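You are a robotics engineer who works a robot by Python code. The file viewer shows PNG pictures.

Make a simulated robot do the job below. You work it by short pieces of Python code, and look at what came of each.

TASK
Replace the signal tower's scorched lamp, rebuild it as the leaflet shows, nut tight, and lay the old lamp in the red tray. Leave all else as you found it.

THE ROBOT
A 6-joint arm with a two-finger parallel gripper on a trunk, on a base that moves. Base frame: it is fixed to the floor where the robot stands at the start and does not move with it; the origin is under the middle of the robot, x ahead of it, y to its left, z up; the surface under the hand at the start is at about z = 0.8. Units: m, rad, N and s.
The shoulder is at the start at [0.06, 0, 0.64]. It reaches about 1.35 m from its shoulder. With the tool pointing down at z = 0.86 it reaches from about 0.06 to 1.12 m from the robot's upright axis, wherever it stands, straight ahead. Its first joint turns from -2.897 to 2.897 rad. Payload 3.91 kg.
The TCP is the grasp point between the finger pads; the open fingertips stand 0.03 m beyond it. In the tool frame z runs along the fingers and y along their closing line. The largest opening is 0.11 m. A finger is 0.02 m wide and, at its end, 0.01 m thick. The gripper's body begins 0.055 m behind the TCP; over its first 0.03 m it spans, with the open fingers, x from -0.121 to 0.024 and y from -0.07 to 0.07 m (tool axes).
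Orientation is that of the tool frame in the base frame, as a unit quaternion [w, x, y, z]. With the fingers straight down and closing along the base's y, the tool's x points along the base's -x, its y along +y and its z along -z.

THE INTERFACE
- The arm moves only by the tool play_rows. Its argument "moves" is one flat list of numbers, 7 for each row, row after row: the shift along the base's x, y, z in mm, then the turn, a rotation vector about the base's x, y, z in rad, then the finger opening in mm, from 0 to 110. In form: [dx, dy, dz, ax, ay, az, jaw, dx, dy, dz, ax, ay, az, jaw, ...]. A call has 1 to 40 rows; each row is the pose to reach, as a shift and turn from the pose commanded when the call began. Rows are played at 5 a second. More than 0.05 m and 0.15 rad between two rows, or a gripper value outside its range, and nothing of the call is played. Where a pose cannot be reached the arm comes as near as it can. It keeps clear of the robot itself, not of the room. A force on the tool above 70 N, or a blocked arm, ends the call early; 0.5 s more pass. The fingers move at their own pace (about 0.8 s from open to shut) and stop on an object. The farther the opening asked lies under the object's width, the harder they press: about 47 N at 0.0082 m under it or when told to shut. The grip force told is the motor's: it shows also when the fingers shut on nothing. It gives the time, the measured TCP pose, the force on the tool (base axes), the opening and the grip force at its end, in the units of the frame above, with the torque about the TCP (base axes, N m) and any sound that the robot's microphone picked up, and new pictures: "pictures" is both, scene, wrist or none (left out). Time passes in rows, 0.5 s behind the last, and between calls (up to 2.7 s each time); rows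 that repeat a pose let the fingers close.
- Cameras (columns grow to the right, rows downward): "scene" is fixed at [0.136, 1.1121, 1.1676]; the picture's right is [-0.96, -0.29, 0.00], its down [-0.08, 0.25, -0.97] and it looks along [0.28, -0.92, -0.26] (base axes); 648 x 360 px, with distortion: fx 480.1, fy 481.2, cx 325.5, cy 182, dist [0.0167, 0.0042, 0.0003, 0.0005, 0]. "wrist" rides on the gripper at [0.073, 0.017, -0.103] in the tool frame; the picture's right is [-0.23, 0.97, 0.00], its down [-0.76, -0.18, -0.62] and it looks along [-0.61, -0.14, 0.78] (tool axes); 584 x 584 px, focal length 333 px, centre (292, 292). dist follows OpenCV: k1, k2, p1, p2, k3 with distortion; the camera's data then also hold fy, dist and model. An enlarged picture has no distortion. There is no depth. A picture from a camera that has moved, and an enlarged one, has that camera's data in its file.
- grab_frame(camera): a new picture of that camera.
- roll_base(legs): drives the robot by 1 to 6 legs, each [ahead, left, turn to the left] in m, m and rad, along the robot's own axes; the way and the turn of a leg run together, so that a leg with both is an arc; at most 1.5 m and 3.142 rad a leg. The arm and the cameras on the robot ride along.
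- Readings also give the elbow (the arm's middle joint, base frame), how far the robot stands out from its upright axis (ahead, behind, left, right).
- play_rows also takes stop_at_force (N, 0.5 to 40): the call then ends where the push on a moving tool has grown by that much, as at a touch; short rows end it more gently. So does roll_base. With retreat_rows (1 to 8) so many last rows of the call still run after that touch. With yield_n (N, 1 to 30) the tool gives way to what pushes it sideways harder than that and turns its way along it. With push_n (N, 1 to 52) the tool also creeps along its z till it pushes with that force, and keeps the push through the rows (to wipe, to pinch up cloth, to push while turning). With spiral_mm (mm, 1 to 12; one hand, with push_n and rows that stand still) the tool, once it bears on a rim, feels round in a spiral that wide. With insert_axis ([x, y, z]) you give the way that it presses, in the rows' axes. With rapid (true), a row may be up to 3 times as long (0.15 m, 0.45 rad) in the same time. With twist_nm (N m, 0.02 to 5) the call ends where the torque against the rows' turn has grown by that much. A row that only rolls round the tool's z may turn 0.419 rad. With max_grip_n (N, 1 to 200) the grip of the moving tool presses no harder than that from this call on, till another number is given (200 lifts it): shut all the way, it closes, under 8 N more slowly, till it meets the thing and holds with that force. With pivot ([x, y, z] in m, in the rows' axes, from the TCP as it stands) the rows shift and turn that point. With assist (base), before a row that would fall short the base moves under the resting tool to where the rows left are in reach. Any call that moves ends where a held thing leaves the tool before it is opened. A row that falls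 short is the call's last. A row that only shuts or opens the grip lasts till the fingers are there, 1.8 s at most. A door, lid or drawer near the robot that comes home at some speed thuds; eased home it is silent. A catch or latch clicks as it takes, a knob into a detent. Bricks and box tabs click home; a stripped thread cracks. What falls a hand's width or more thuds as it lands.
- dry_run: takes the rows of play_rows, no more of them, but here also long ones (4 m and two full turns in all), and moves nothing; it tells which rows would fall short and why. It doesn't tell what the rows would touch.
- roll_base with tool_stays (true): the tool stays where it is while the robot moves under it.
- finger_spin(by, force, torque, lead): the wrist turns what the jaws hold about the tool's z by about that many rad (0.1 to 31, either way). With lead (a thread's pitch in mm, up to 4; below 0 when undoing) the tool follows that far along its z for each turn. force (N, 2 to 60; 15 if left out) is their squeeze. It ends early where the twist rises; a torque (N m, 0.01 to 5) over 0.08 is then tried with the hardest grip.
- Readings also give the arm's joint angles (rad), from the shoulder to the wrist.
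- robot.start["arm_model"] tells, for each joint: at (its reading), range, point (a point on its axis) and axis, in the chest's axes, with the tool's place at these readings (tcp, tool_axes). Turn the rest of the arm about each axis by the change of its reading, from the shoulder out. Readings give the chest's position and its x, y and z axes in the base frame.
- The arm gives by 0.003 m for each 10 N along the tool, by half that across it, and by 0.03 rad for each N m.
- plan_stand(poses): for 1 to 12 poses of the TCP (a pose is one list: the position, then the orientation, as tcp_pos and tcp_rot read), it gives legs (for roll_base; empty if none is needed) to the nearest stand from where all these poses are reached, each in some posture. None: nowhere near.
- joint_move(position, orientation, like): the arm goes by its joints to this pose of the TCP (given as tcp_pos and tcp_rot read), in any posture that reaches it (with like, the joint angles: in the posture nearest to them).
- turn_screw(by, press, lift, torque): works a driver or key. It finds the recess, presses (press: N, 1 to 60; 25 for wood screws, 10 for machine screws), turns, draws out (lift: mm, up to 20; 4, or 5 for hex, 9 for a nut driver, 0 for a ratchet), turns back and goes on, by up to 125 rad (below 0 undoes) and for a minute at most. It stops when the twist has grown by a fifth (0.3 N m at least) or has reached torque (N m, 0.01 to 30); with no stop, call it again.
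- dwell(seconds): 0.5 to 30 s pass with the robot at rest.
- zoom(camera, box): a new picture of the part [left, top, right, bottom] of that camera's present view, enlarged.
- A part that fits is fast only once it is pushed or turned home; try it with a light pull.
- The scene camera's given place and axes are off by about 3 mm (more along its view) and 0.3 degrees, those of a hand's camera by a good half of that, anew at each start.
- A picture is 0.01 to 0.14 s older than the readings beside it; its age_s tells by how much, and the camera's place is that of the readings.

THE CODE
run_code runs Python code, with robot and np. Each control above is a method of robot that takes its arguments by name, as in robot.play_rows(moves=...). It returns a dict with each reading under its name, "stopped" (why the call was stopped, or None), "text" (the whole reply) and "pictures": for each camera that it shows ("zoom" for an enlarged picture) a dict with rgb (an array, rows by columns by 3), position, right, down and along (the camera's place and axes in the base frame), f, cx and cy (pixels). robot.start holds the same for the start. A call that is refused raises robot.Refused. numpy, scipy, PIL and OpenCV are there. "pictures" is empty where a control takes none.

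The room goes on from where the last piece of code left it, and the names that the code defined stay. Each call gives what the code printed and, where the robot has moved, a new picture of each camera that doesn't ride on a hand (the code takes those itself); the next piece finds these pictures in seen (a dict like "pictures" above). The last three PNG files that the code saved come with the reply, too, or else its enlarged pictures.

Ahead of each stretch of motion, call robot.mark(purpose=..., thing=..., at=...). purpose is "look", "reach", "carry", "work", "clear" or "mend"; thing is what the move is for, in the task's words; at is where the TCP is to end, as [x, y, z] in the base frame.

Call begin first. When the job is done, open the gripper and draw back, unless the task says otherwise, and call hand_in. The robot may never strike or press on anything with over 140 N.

Request:
begin()

```text
The code runs in /workdir/runs/start0.
time: 0.0
tcp_pos: [0.2173, 0.553, 1.0495]
tcp_rot: [0.0, -0.001, 1.0, -0.001]
contact_force: [0.2, 0.0, -0.2]
ft_torque: [-0.03, -0.02, 0.02]
gripper_width: 0.11
grip_force: 0.1
joint angles: [-1.295, -0.038, 0.0, 1.655, 0.0, 1.524, 1.295]
elbow: [0.0653, 0.0216, 1.2341]
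robot x, y, heading: [-0.0004, -0.0046, 0.004]
stands out: [0.341, 0.305, 0.623, 0.305]
chest position: [0.0608, 0.0009, 0.6394]
chest axes: [[1.0, 0.0, -0.0015], [0.0, 1.0, -0.0018], [0.0015, 0.0018, 1.0]]
at 0 s; pictures: scene
```

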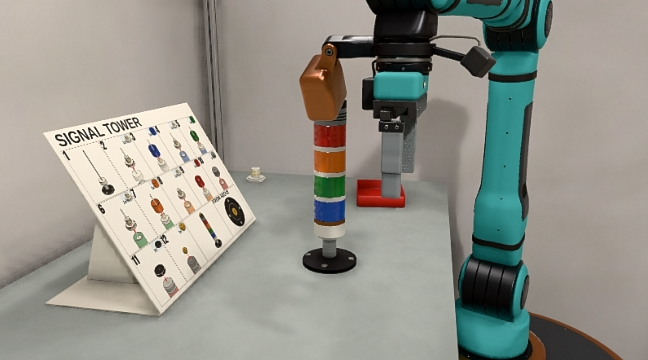

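```python
from PIL import Image
print(robot.start.keys())
for k,v in robot.start.items():
    if k!='pictures': print(k,v)
def save(p,name):
    Image.fromarray(p['rgb'].astype(np.uint8)).save(name)
r=robot.grab_frame(camera='wrist'); w0=r['pictures']['wrist']; save(w0,'w0.png')
print({k:v for k,v in w0.items() if k!='rgb'})
r=robot.zoom(camera='scene',box=[30,90,270,330]); save(r['pictures']['zoom'],'z1.png'); print(r['text'])
r=robot.zoom(camera='scene',box=[230,60,430,290]); save(r['pictures']['zoom'],'z2.png'); print(r['pictures']['zoom']['rgb'].shape)
```

```text
dict_keys(['stopped', 'text', 'time', 'tcp_pos', 'tcp_rot', 'contact_force', 'ft_torque', 'gripper_width', 'grip_force', 'joint angles', 'elbow', 'robot x, y, heading', 'stands out', 'chest position', 'chest axes', 'pictures', 'arm_model'])
stopped None
text time: 0.0
tcp_pos: [0.2173, 0.553, 1.0495]
tcp_rot: [0.0, -0.001, 1.0, -0.001]
contact_force: [0.2, 0.0, -0.2]
ft_torque: [-0.03, -0.02, 0.02]
gripper_width: 0.11
grip_force: 0.1
joint angles: [-1.295, -0.038, 0.0, 1.655, 0.0, 1.524, 1.295]
elbow: [0.0653, 0.0216, 1.2341]
robot x, y, heading: [-0.0004, -0.0046, 0.004]
stands out: [0.341, 0.305, 0.623, 0.305]
chest position: [0.0608, 0.0009, 0.6394]
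chest axes: [[1.0, 0.0, -0.0015], [0.0, 1.0, -0.0018], [0.0015, 0.0018, 1.0]]
time 0.0
tcp_pos [0.2173, 0.553, 1.0495]
tcp_rot [0.0, -0.001, 1.0, -0.001]
contact_force [0.2, 0.0, -0.2]
ft_torque [-0.03, -0.02, 0.02]
gripper_width 0.11
grip_force 0.1
joint angles [-1.295, -0.038, 0.0, 1.655, 0.0, 1.524, 1.295]
elbow [0.0653, 0.0216, 1.2341]
robot x, y, heading [-0.0004, -0.0046, 0.004]
stands out [0.341, 0.305, 0.623, 0.305]
chest position [0.0608, 0.0009, 0.6394]
chest axes [[1.0, 0.0, -0.0015], [0.0, 1.0, -0.0018], [0.0015, 0.0018, 1.0]]
arm_model {'at': [-1.29503, -0.03857, 0.0, 1.65422, 0.00017, 1.5242, 1.29538], 'range': [[-2.86234, 2.86234], [-1.46608, 2.05949], [0.0, 0.0], [0.03491, 2.56563], [-2.86234, 2.86234], [-2.00713, 2.00713], [-3.00197, 3.00197]], 'point': [[-0.0007, -0.0009, -0.1494], [-0.0009, -0.0012, 0.0006], [-0.0031, -0.0081, 0.1783], [0.0046, 0.0202, 0.5948], [0.0527, 0.1905, 0.6335], [0.1539, 0.5482, 0.6176], [0.1541, 0.5484, 0.5476]], 'axis': [[0.0015, 0.0018, -1.0], [-0.9622, 0.2723, -0.0009], [0.0, 0.0, 0.0], [-0.9622, 0.2723, -0.0009], [0.2721, 0.9613, -0.0427], [-0.9622, 0.2723, -0.0007], [0.0017, 0.0035, -1.0]], 'slides': [False, False, False, False, False, False, False], 'tcp': [0.1543, 0.5489, 0.4126], 'tool_axes': [[-1.0, 0.0003, -0.0017], [0.0003, 1.0, 0.0035], [0.0017, 0.0035, -1.0]]}
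{'position': array([0.1463, 0.5693, 1.1544]), 'right': array([ 2.287e-01,  9.735e-01, -7.000e-04]), 'down': array([ 0.762 , -0.1786,  0.6224]), 'along': array([ 0.6058, -0.143 , -0.7827]), 'f': 333.4, 'cx': 292.0, 'cy': 292.0, 'age_s': 0.048}
1.50 times; it has an f, cx and cy of its own
(359, 648, 3)
at 0 s; pictures: w0.png, z1.png, z2.png
```

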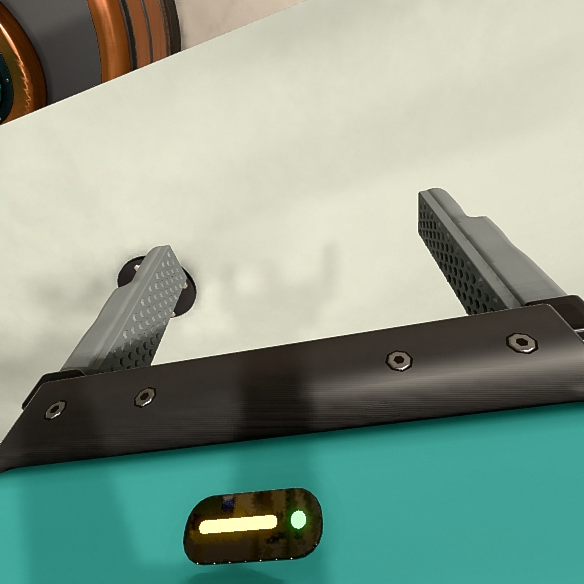

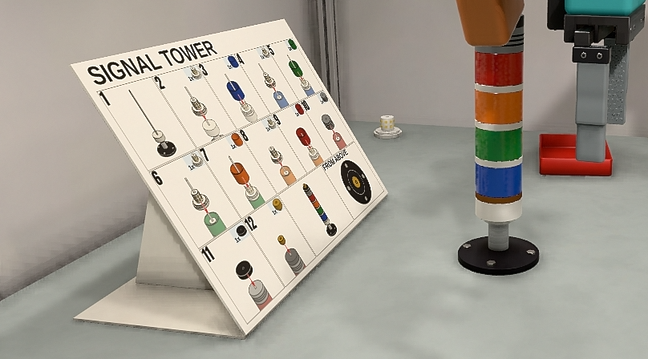

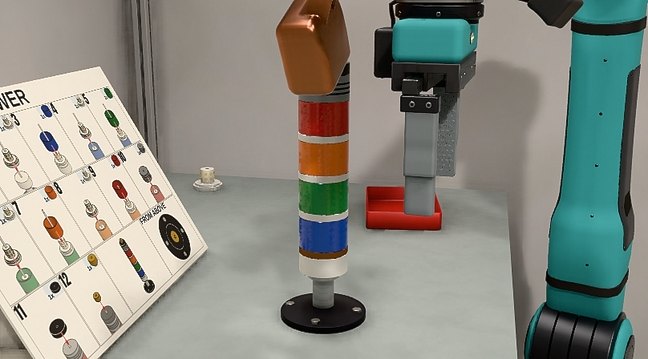

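```python
def zs(cam,box,name,up=1):
    r=robot.zoom(camera=cam,box=box); p=r['pictures']['zoom']
    im=Image.fromarray(p['rgb'].astype(np.uint8))
    if up!=1: im=im.resize((int(im.width*up),int(im.height*up)),Image.LANCZOS)
    im.save(name); return p
zs('scene',[50,135,158,195],'a.png',2)
zs('scene',[125,110,233,170],'b.png',2)
zs('scene',[90,190,198,250],'c.png',2)
```

```text
at 0 s; pictures: a.png, b.png, c.png
```

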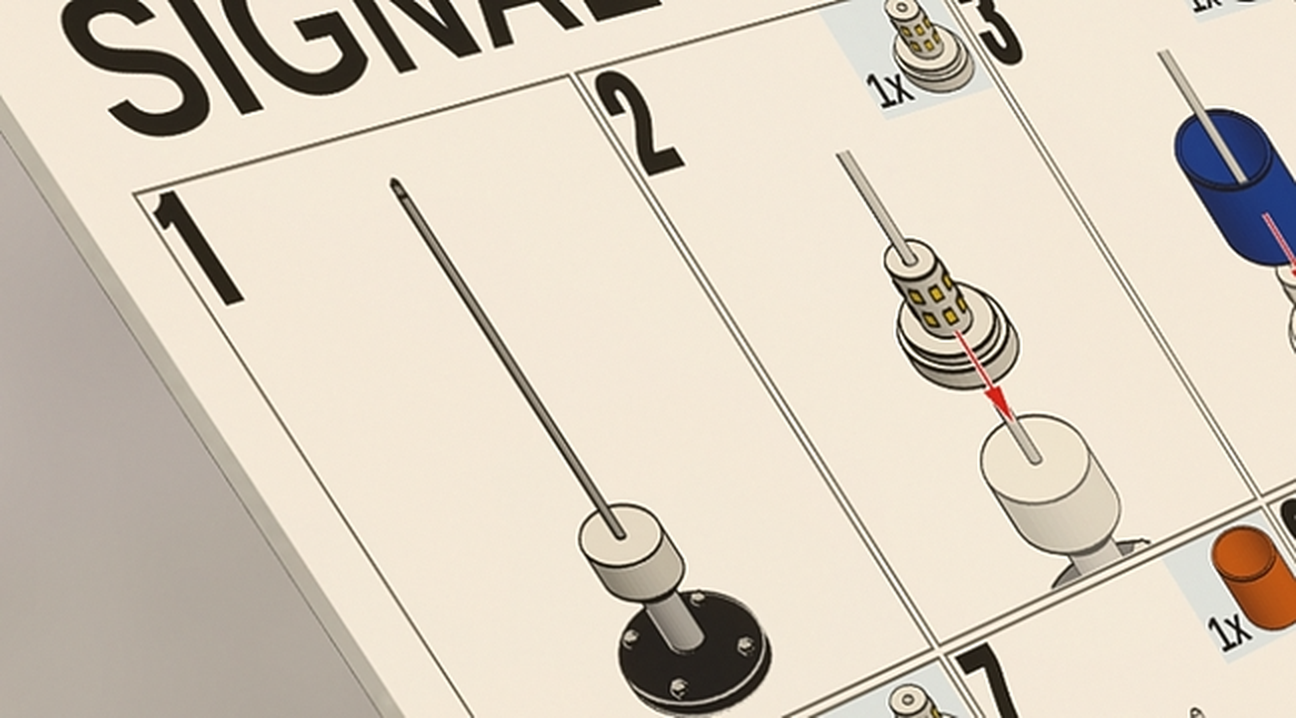

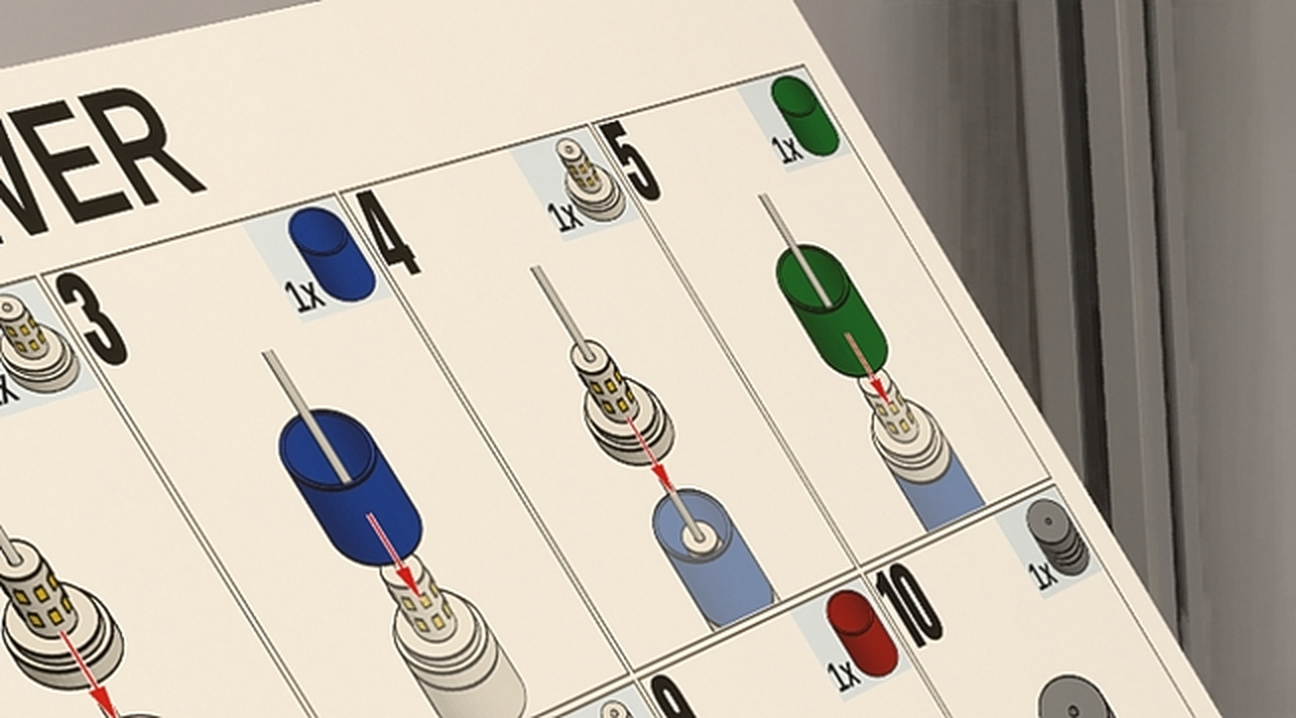

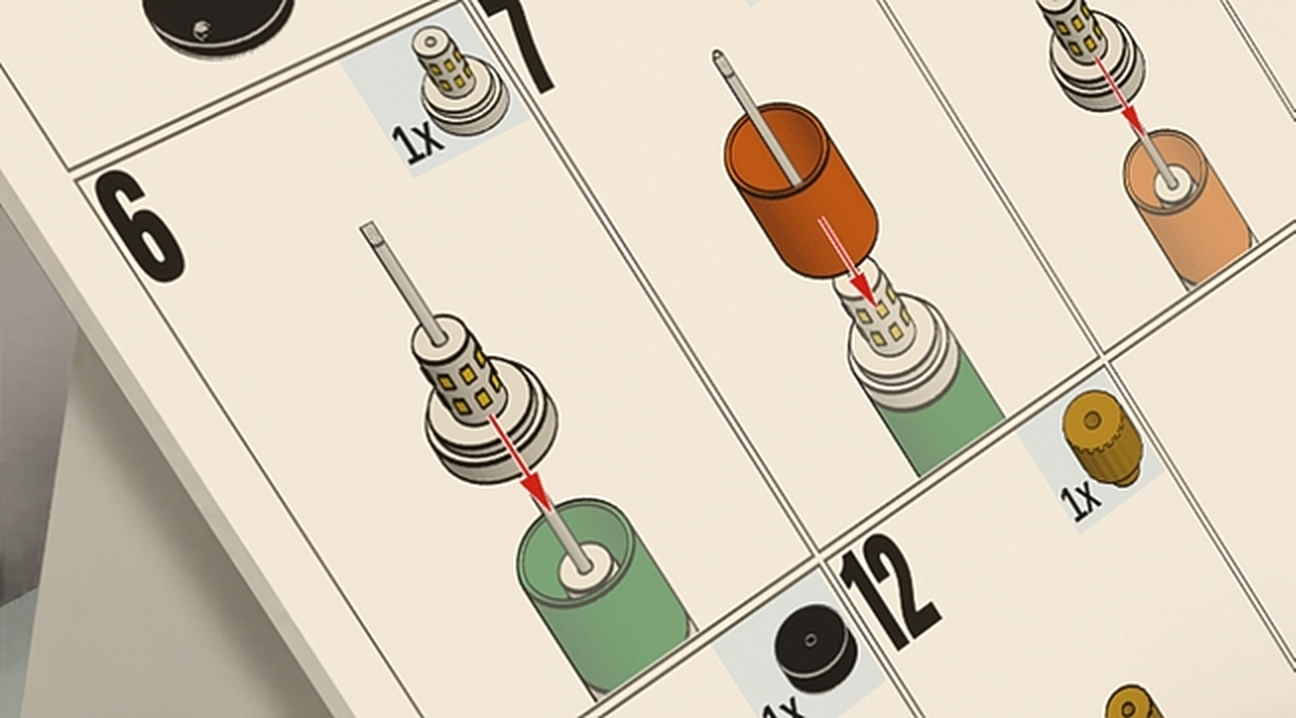

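```python
zs('scene',[145,155,253,215],'a.png',2)
zs('scene',[115,240,223,300],'b.png',2)
zs('scene',[165,195,273,255],'c.png',2)
```

```text
at 0 s; pictures: a.png, b.png, c.png
```

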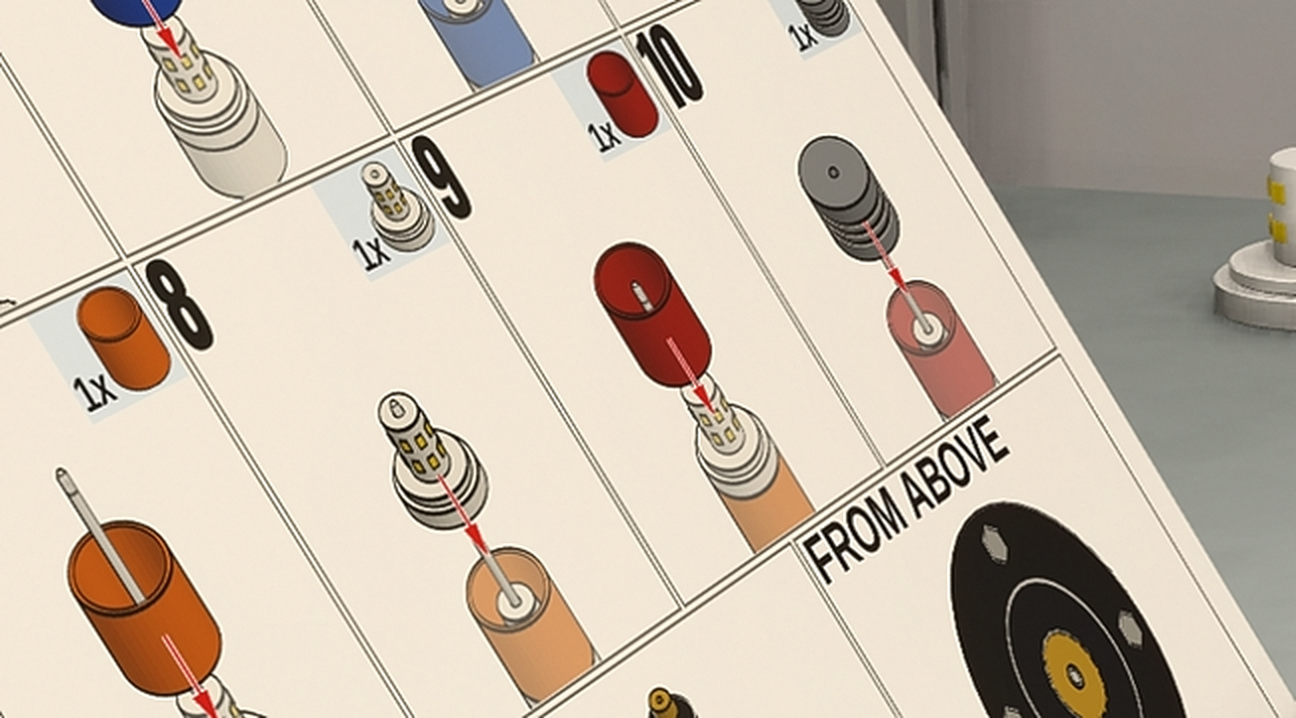

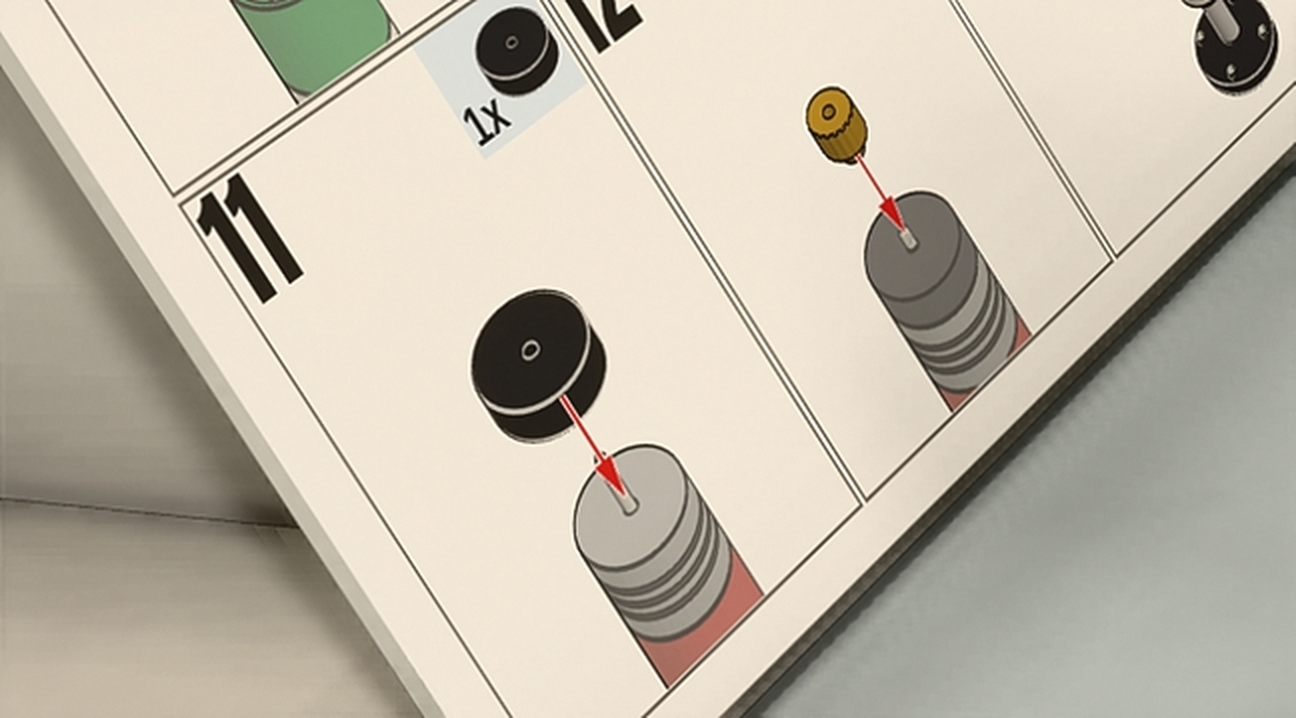

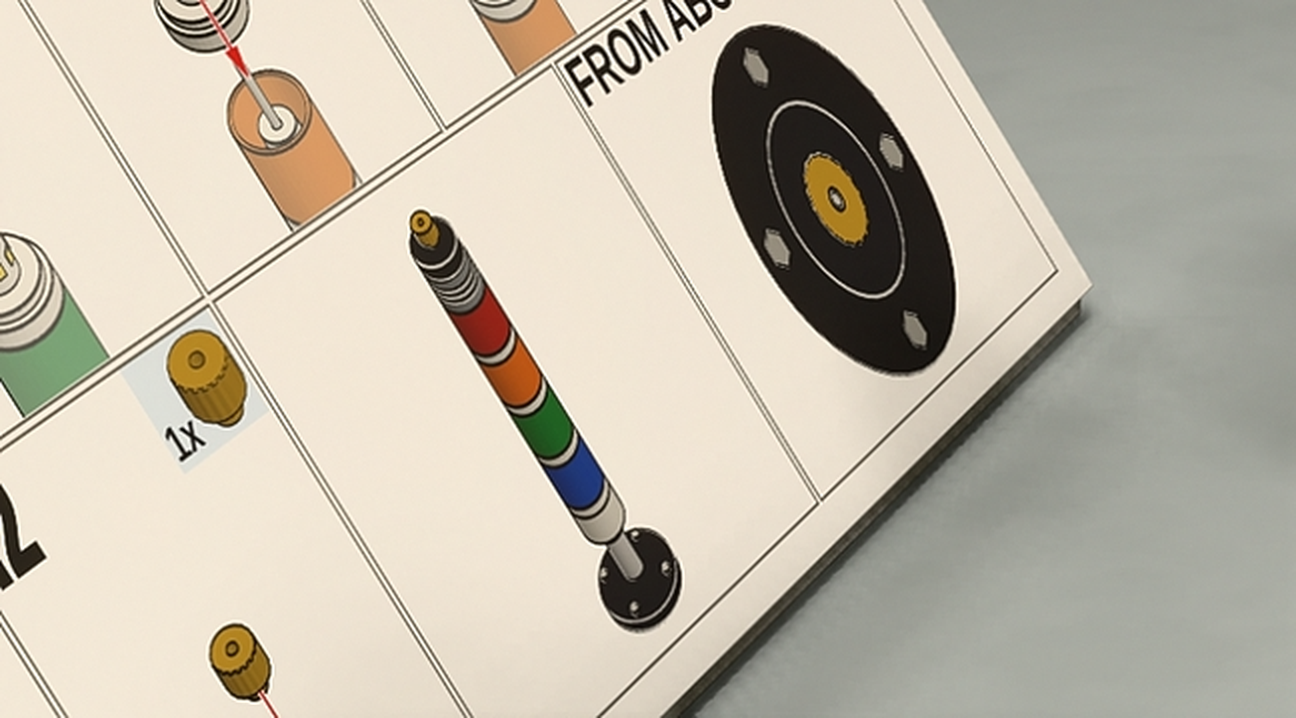

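```python
zs('scene',[275,95,383,155],'a.png',2)
zs('scene',[275,150,383,210],'b.png',2)
zs('scene',[265,205,395,277],'c.png',2)
```

```text
at 0 s; pictures: a.png, b.png, c.png
```

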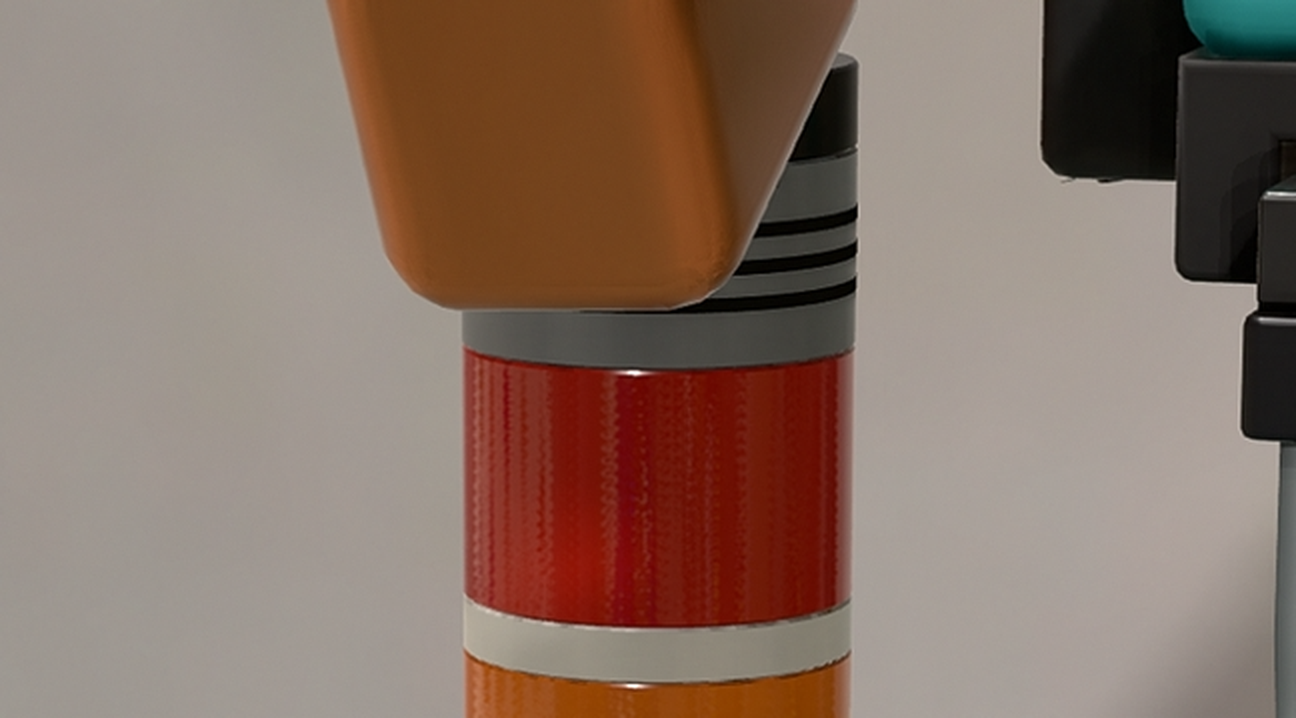

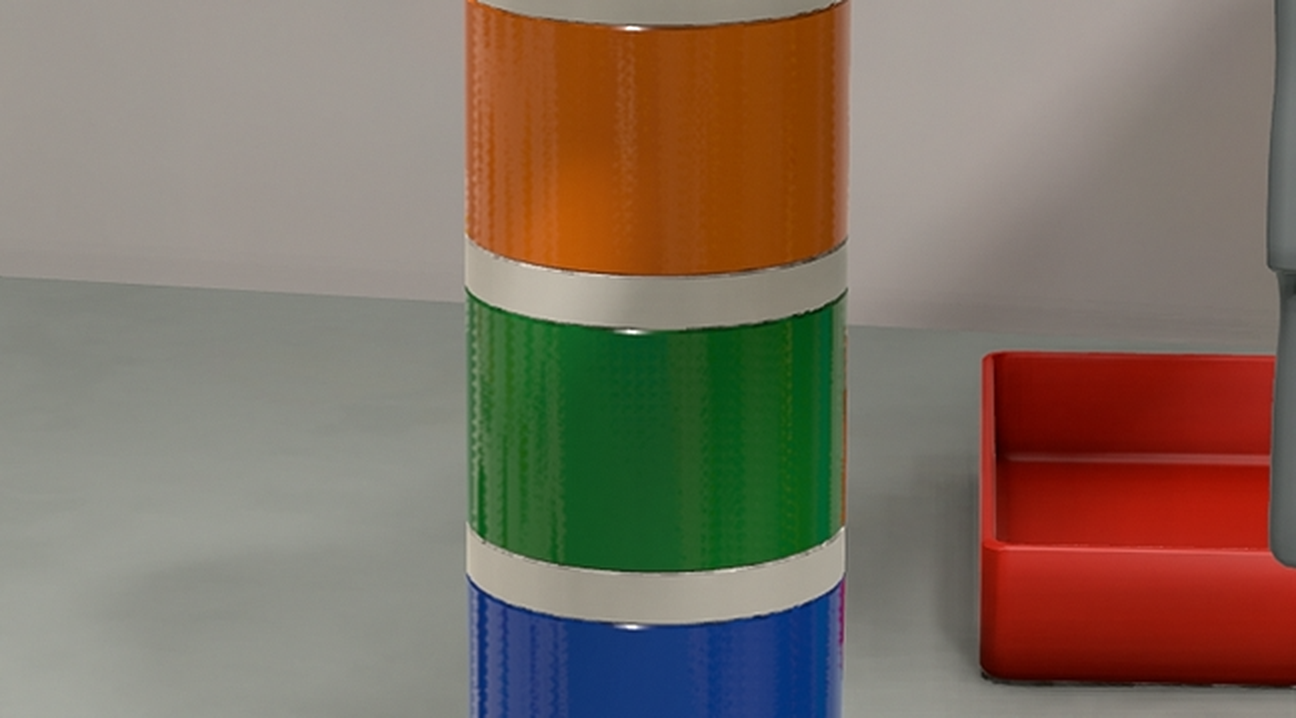

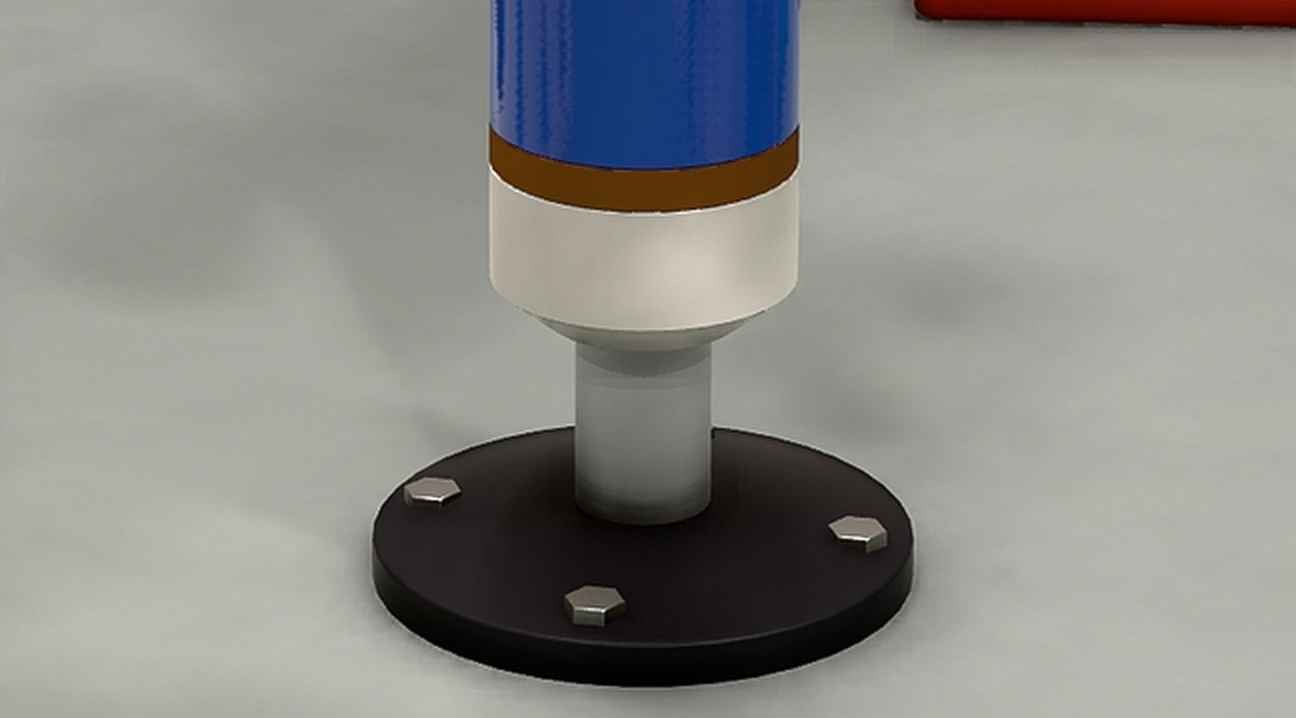

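```python
pa=zs('scene',[228,158,282,188],'a.png',2)
pb=zs('scene',[330,165,438,225],'b.png',2)
pc=zs('scene',[265,205,395,277],'c.png',2)
for p in (pa,pb,pc): print({k:v for k,v in p.items() if k!='rgb'},p['rgb'].shape)
def ray(p,u,v):
    d=np.array(p['along'])+np.array(p['right'])*(u-p['cx'])/p['f']+np.array(p['down'])*(v-p['cy'])/p['f']
    return d/np.linalg.norm(d)
def onz(p,u,v,z):
    d=ray(p,u,v); o=np.array(p['position']); return o+d*(z-o[2])/d[2]
def proj(p,X):
    X=np.asarray(X,float)-np.array(p['position']); z=X@np.array(p['along'])
    return np.stack([p['cx']+p['f']*(X@np.array(p['right']))/z,p['cy']+p['f']*(X@np.array(p['down']))/z],-1)
for z in (0.79,0.8,0.81):
    print(z,onz(pc,643/2,686/2,z),onz(pc,373/2,572/2,z),onz(pc,914/2,575/2,z))
print(onz(w0,157,286,0.805))
```

```text
{'position': array([0.136 , 1.1121, 1.1676]), 'right': array([-0.9568, -0.2907,  0.    ]), 'down': array([-0.076 ,  0.2502, -0.9652]), 'along': array([ 0.2806, -0.9235, -0.2615]), 'f': 5761.9, 'cx': 1169.5, 'cy': 287.2, 'age_s': 0.038} (359, 648, 3)
{'position': array([0.136 , 1.1121, 1.1676]), 'right': array([-0.9568, -0.2907,  0.    ]), 'down': array([-0.076 ,  0.2502, -0.9652]), 'along': array([ 0.2806, -0.9235, -0.2615]), 'f': 2881.0, 'cx': -26.6, 'cy': 101.7, 'age_s': 0.038} (359, 648, 3)
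{'position': array([0.136 , 1.1121, 1.1676]), 'right': array([-0.9568, -0.2907,  0.    ]), 'down': array([-0.076 ,  0.2502, -0.9652]), 'along': array([ 0.2806, -0.9235, -0.2615]), 'f': 2393.7, 'cx': 301.7, 'cy': -113.7, 'age_s': 0.038} (359, 648, 3)
0.79 [0.35475949 0.36803138 0.79      ] [0.41647967 0.33689466 0.79      ] [0.31958041 0.30883649 0.79      ]
0.8 [0.34896607 0.38773659 0.8       ] [0.40905171 0.35742446 0.8       ] [0.31471864 0.33010936 0.8       ]
0.81 [0.34317265 0.40744179 0.81      ] [0.40162376 0.37795426 0.81      ] [0.30985687 0.35138223 0.81      ]
[0.36620307 0.33421107 0.805     ]
at 0 s; pictures: a.png, b.png, c.png
```

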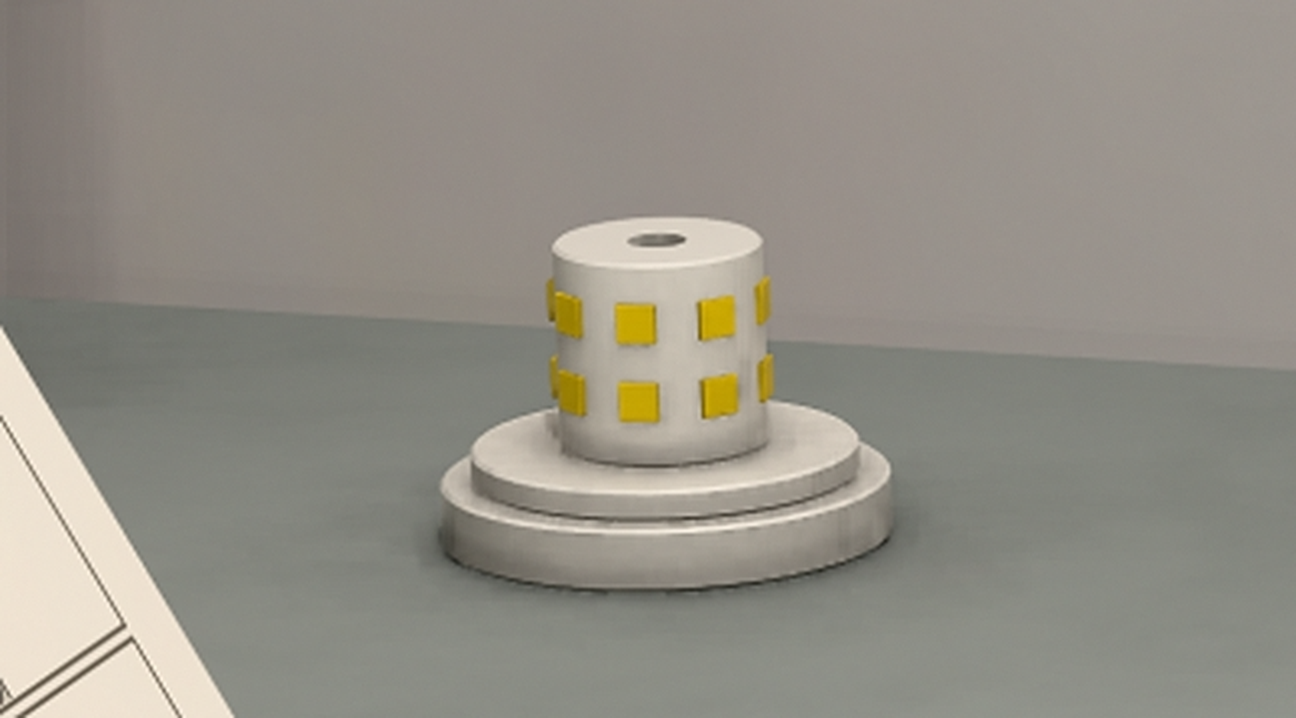

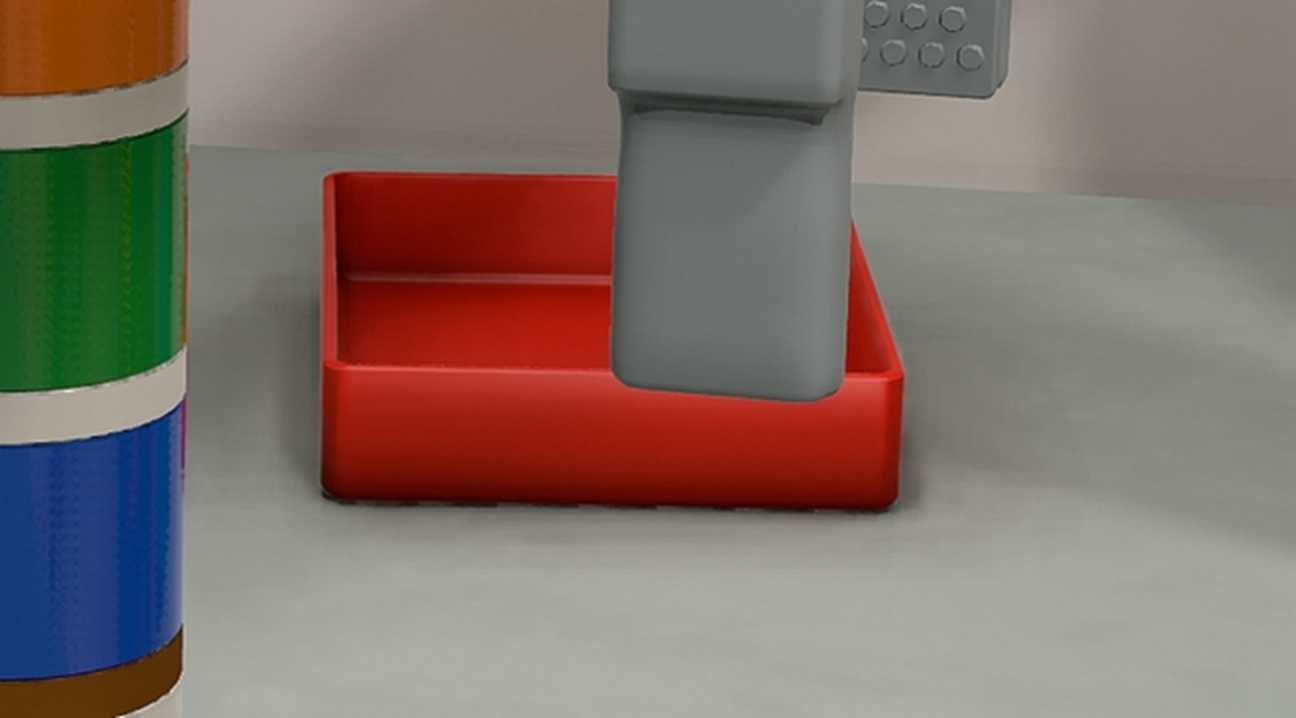

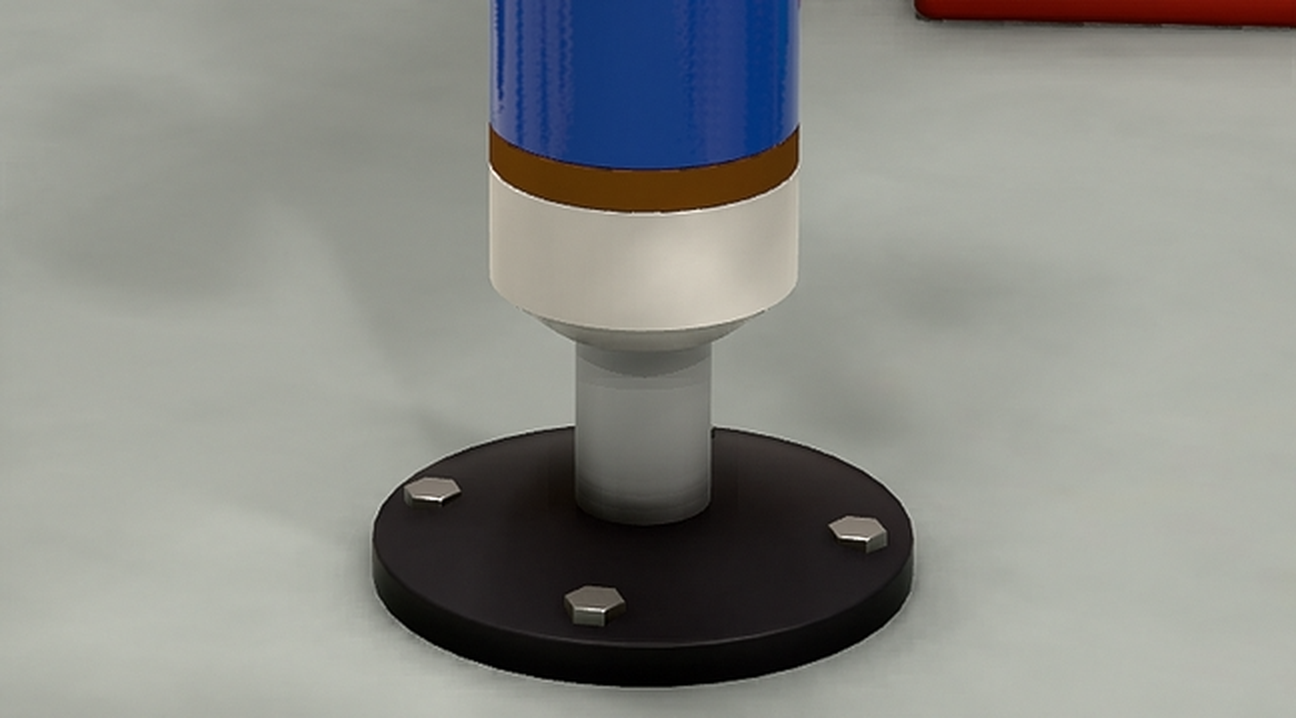

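```python
pw=zs('wrist',[107,237,207,337],'a.png',1.5)
print({k:v for k,v in pw.items() if k!='rgb'},pw['rgb'].shape)
S=robot.grab_frame(camera='scene')['pictures']['scene']
print({k:v for k,v in S.items() if k!='rgb'})
pf=zs('scene',[0,0,648,360],'b.png',2)
print({k:v for k,v in pf.items() if k!='rgb'})
# spare lamp
print('spare',onz(pa,666/2,590/2,0.8),onz(pa,441/2,530/2,0.8),onz(pa,892/2,520/2,0.8))
print('tray',onz(pb,322/2,495/2,0.8),onz(pb,898/2,510/2,0.8),onz(pb,325/2,175/2,0.825),onz(pb,325/2,365/2,0.825),onz(pb,903/2,375/2,0.825))
```

```text
{'position': array([0.1463, 0.5693, 1.1544]), 'right': array([ 2.287e-01,  9.735e-01, -7.000e-04]), 'down': array([ 0.762 , -0.1786,  0.6224]), 'along': array([ 0.6058, -0.143 , -0.7827]), 'f': 1946.8, 'cx': 1080.4, 'cy': 321.2, 'age_s': 0.048} (584, 584, 3)
{'position': array([0.136 , 1.1121, 1.1676]), 'right': array([-0.9568, -0.2907,  0.    ]), 'down': array([-0.076 ,  0.2502, -0.9652]), 'along': array([ 0.2806, -0.9235, -0.2615]), 'f': 480.1, 'cx': 325.5, 'cy': 182.0, 'fy': 481.2, 'dist': array([0.0167, 0.0042, 0.0003, 0.0005, 0.    ]), 'model': 'radial', 'age_s': 0.038}
{'position': array([0.136 , 1.1121, 1.1676]), 'right': array([-0.9568, -0.2907,  0.    ]), 'down': array([-0.076 ,  0.2502, -0.9652]), 'along': array([ 0.2806, -0.9235, -0.2615]), 'f': 481.3, 'cx': 325.7, 'cy': 181.6, 'age_s': 0.038}
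spare [ 0.72263909 -0.12013765  0.8       ] [ 0.76127974 -0.13792383  0.8       ] [ 0.70984012 -0.15858581  0.8       ]
tray [0.39001313 0.01080612 0.8       ] [ 0.27535847 -0.01372827  0.8       ] [ 0.42713247 -0.14733465  0.825     ] [0.39204739 0.00136679 0.825     ] [ 0.27712215 -0.02613111  0.825     ]
at 0 s; pictures: a.png, b.png
```

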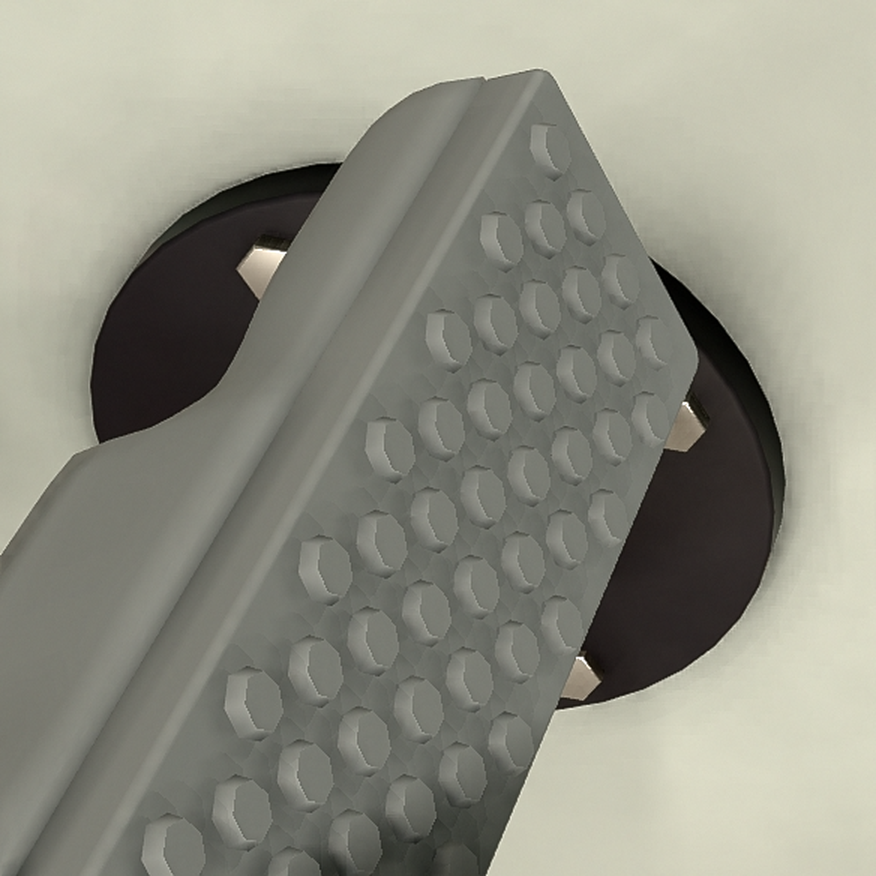

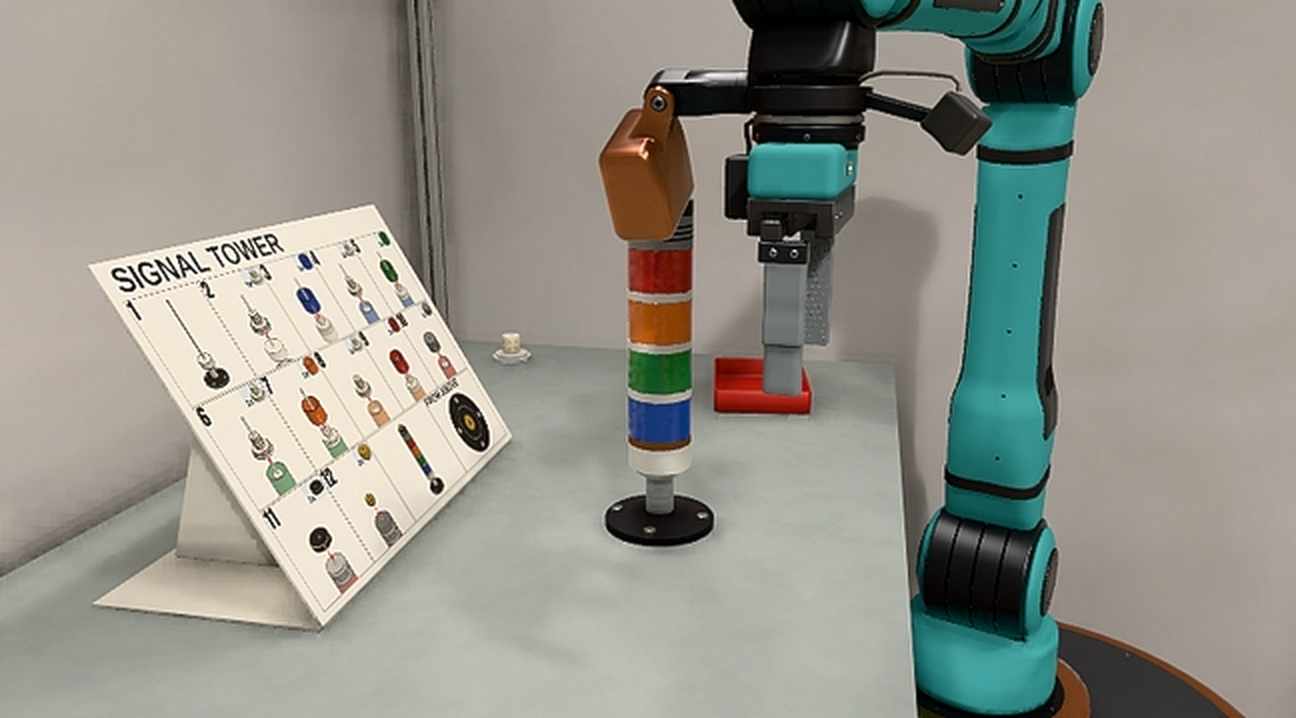

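```python
from scipy.optimize import least_squares
import cv2
for nm,(u,v) in dict(bl=(322,626),br=(512,436),foot=(93,604),edge1=(917,715),edge2=(894,363),far1=(460,340),left=(0,575),left2=(180,480)).items():
    print(nm,onz(pf,u/2,v/2,0.8).round(3))
# flange: scene bottom edge (z0), top edge (z0+h)
sb=np.array([(643,686),(500,662),(400,612),(790,660),(880,615)])/2
st=np.array([(643,646),(500,623),(800,621),(470,454),(560,429),(730,429),(830,457)])/2
wt=np.array([(91,385),(110,310),(170,235),(280,183),(740,385),(775,490),(745,610),(660,685),(570,709)])/1.5
wb=np.array([(200,195),(290,166),(700,295),(760,385),(785,480)])/1.5
def res(x):
    cx,cy,z0,h,R=x; o=[]
    for p,pts,z in ((pc,sb,z0),(pc,st,z0+h),(pw,wt,z0+h),(pw,wb,z0)):
        for u,v in pts:
            q=onz(p,u,v,z); o.append(np.hypot(q[0]-cx,q[1]-cy)-R)
    return np.array(o)*1000
f=least_squares(res,[.36,.34,.8,.008,.05]); print(f.x,f.fun.round(1))
```

```text
bl [0.547 0.583 0.8  ]
br [0.59  0.164 0.8  ]
foot [0.733 0.606 0.8  ]
edge1 [0.129 0.566 0.8  ]
edge2 [ 0.192 -0.29   0.8  ]
far1 [ 0.865 -0.233  0.8  ]
left [0.843 0.591 0.8  ]
left2 [0.854 0.383 0.8  ]
[0.37015017 0.33203126 0.79640462 0.0067536  0.04960623] [ 2.6 -2.1 -4.4  1.9  2.9  0.9 -3.5  1.7 -5.9 -2.7  0.8  1.9  1.3 -0.4
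 -1.4 -1.3 -0.7  0.4  2.5  5.   5.7 -0.8 -2.3 -1.5 -1.1  0.5]
at 0 s; pictures: none, as the robot has not moved
```

```python
def dark_outline(p,th,roi=None):
    g=cv2.GaussianBlur(p['rgb'].astype(np.float32).mean(2),(0,0),0.8)
    m=(g<th).astype(np.uint8)
    cs,_=cv2.findContours(m,cv2.RETR_EXTERNAL,cv2.CHAIN_APPROX_NONE)
    return [c[:,0,:].astype(float) for c in cs if len(c)>60]
cs=dark_outline(pc,90); c1=max([c for c in cs if c[:,1].mean()>200],key=len)
c1b=c1[(c1[:,1]>295)]; c1t=c1[(c1[:,1]<262)&((c1[:,0]<283)|(c1[:,0]>362))&(c1[:,0]>222)]
cs=dark_outline(pw,70); 
im=pw['rgb'].copy()
for c in cs:
    for u,v in c: im[int(v),int(u)]=(255,0,0)
Image.fromarray(im).save('a.png')
pg1=zs('scene',[290,25,506,145],'b.png',2)
pg2=zs('scene',[290,95,506,215],'c.png',2)
```

```text
at 0 s; pictures: a.png, b.png, c.png
```

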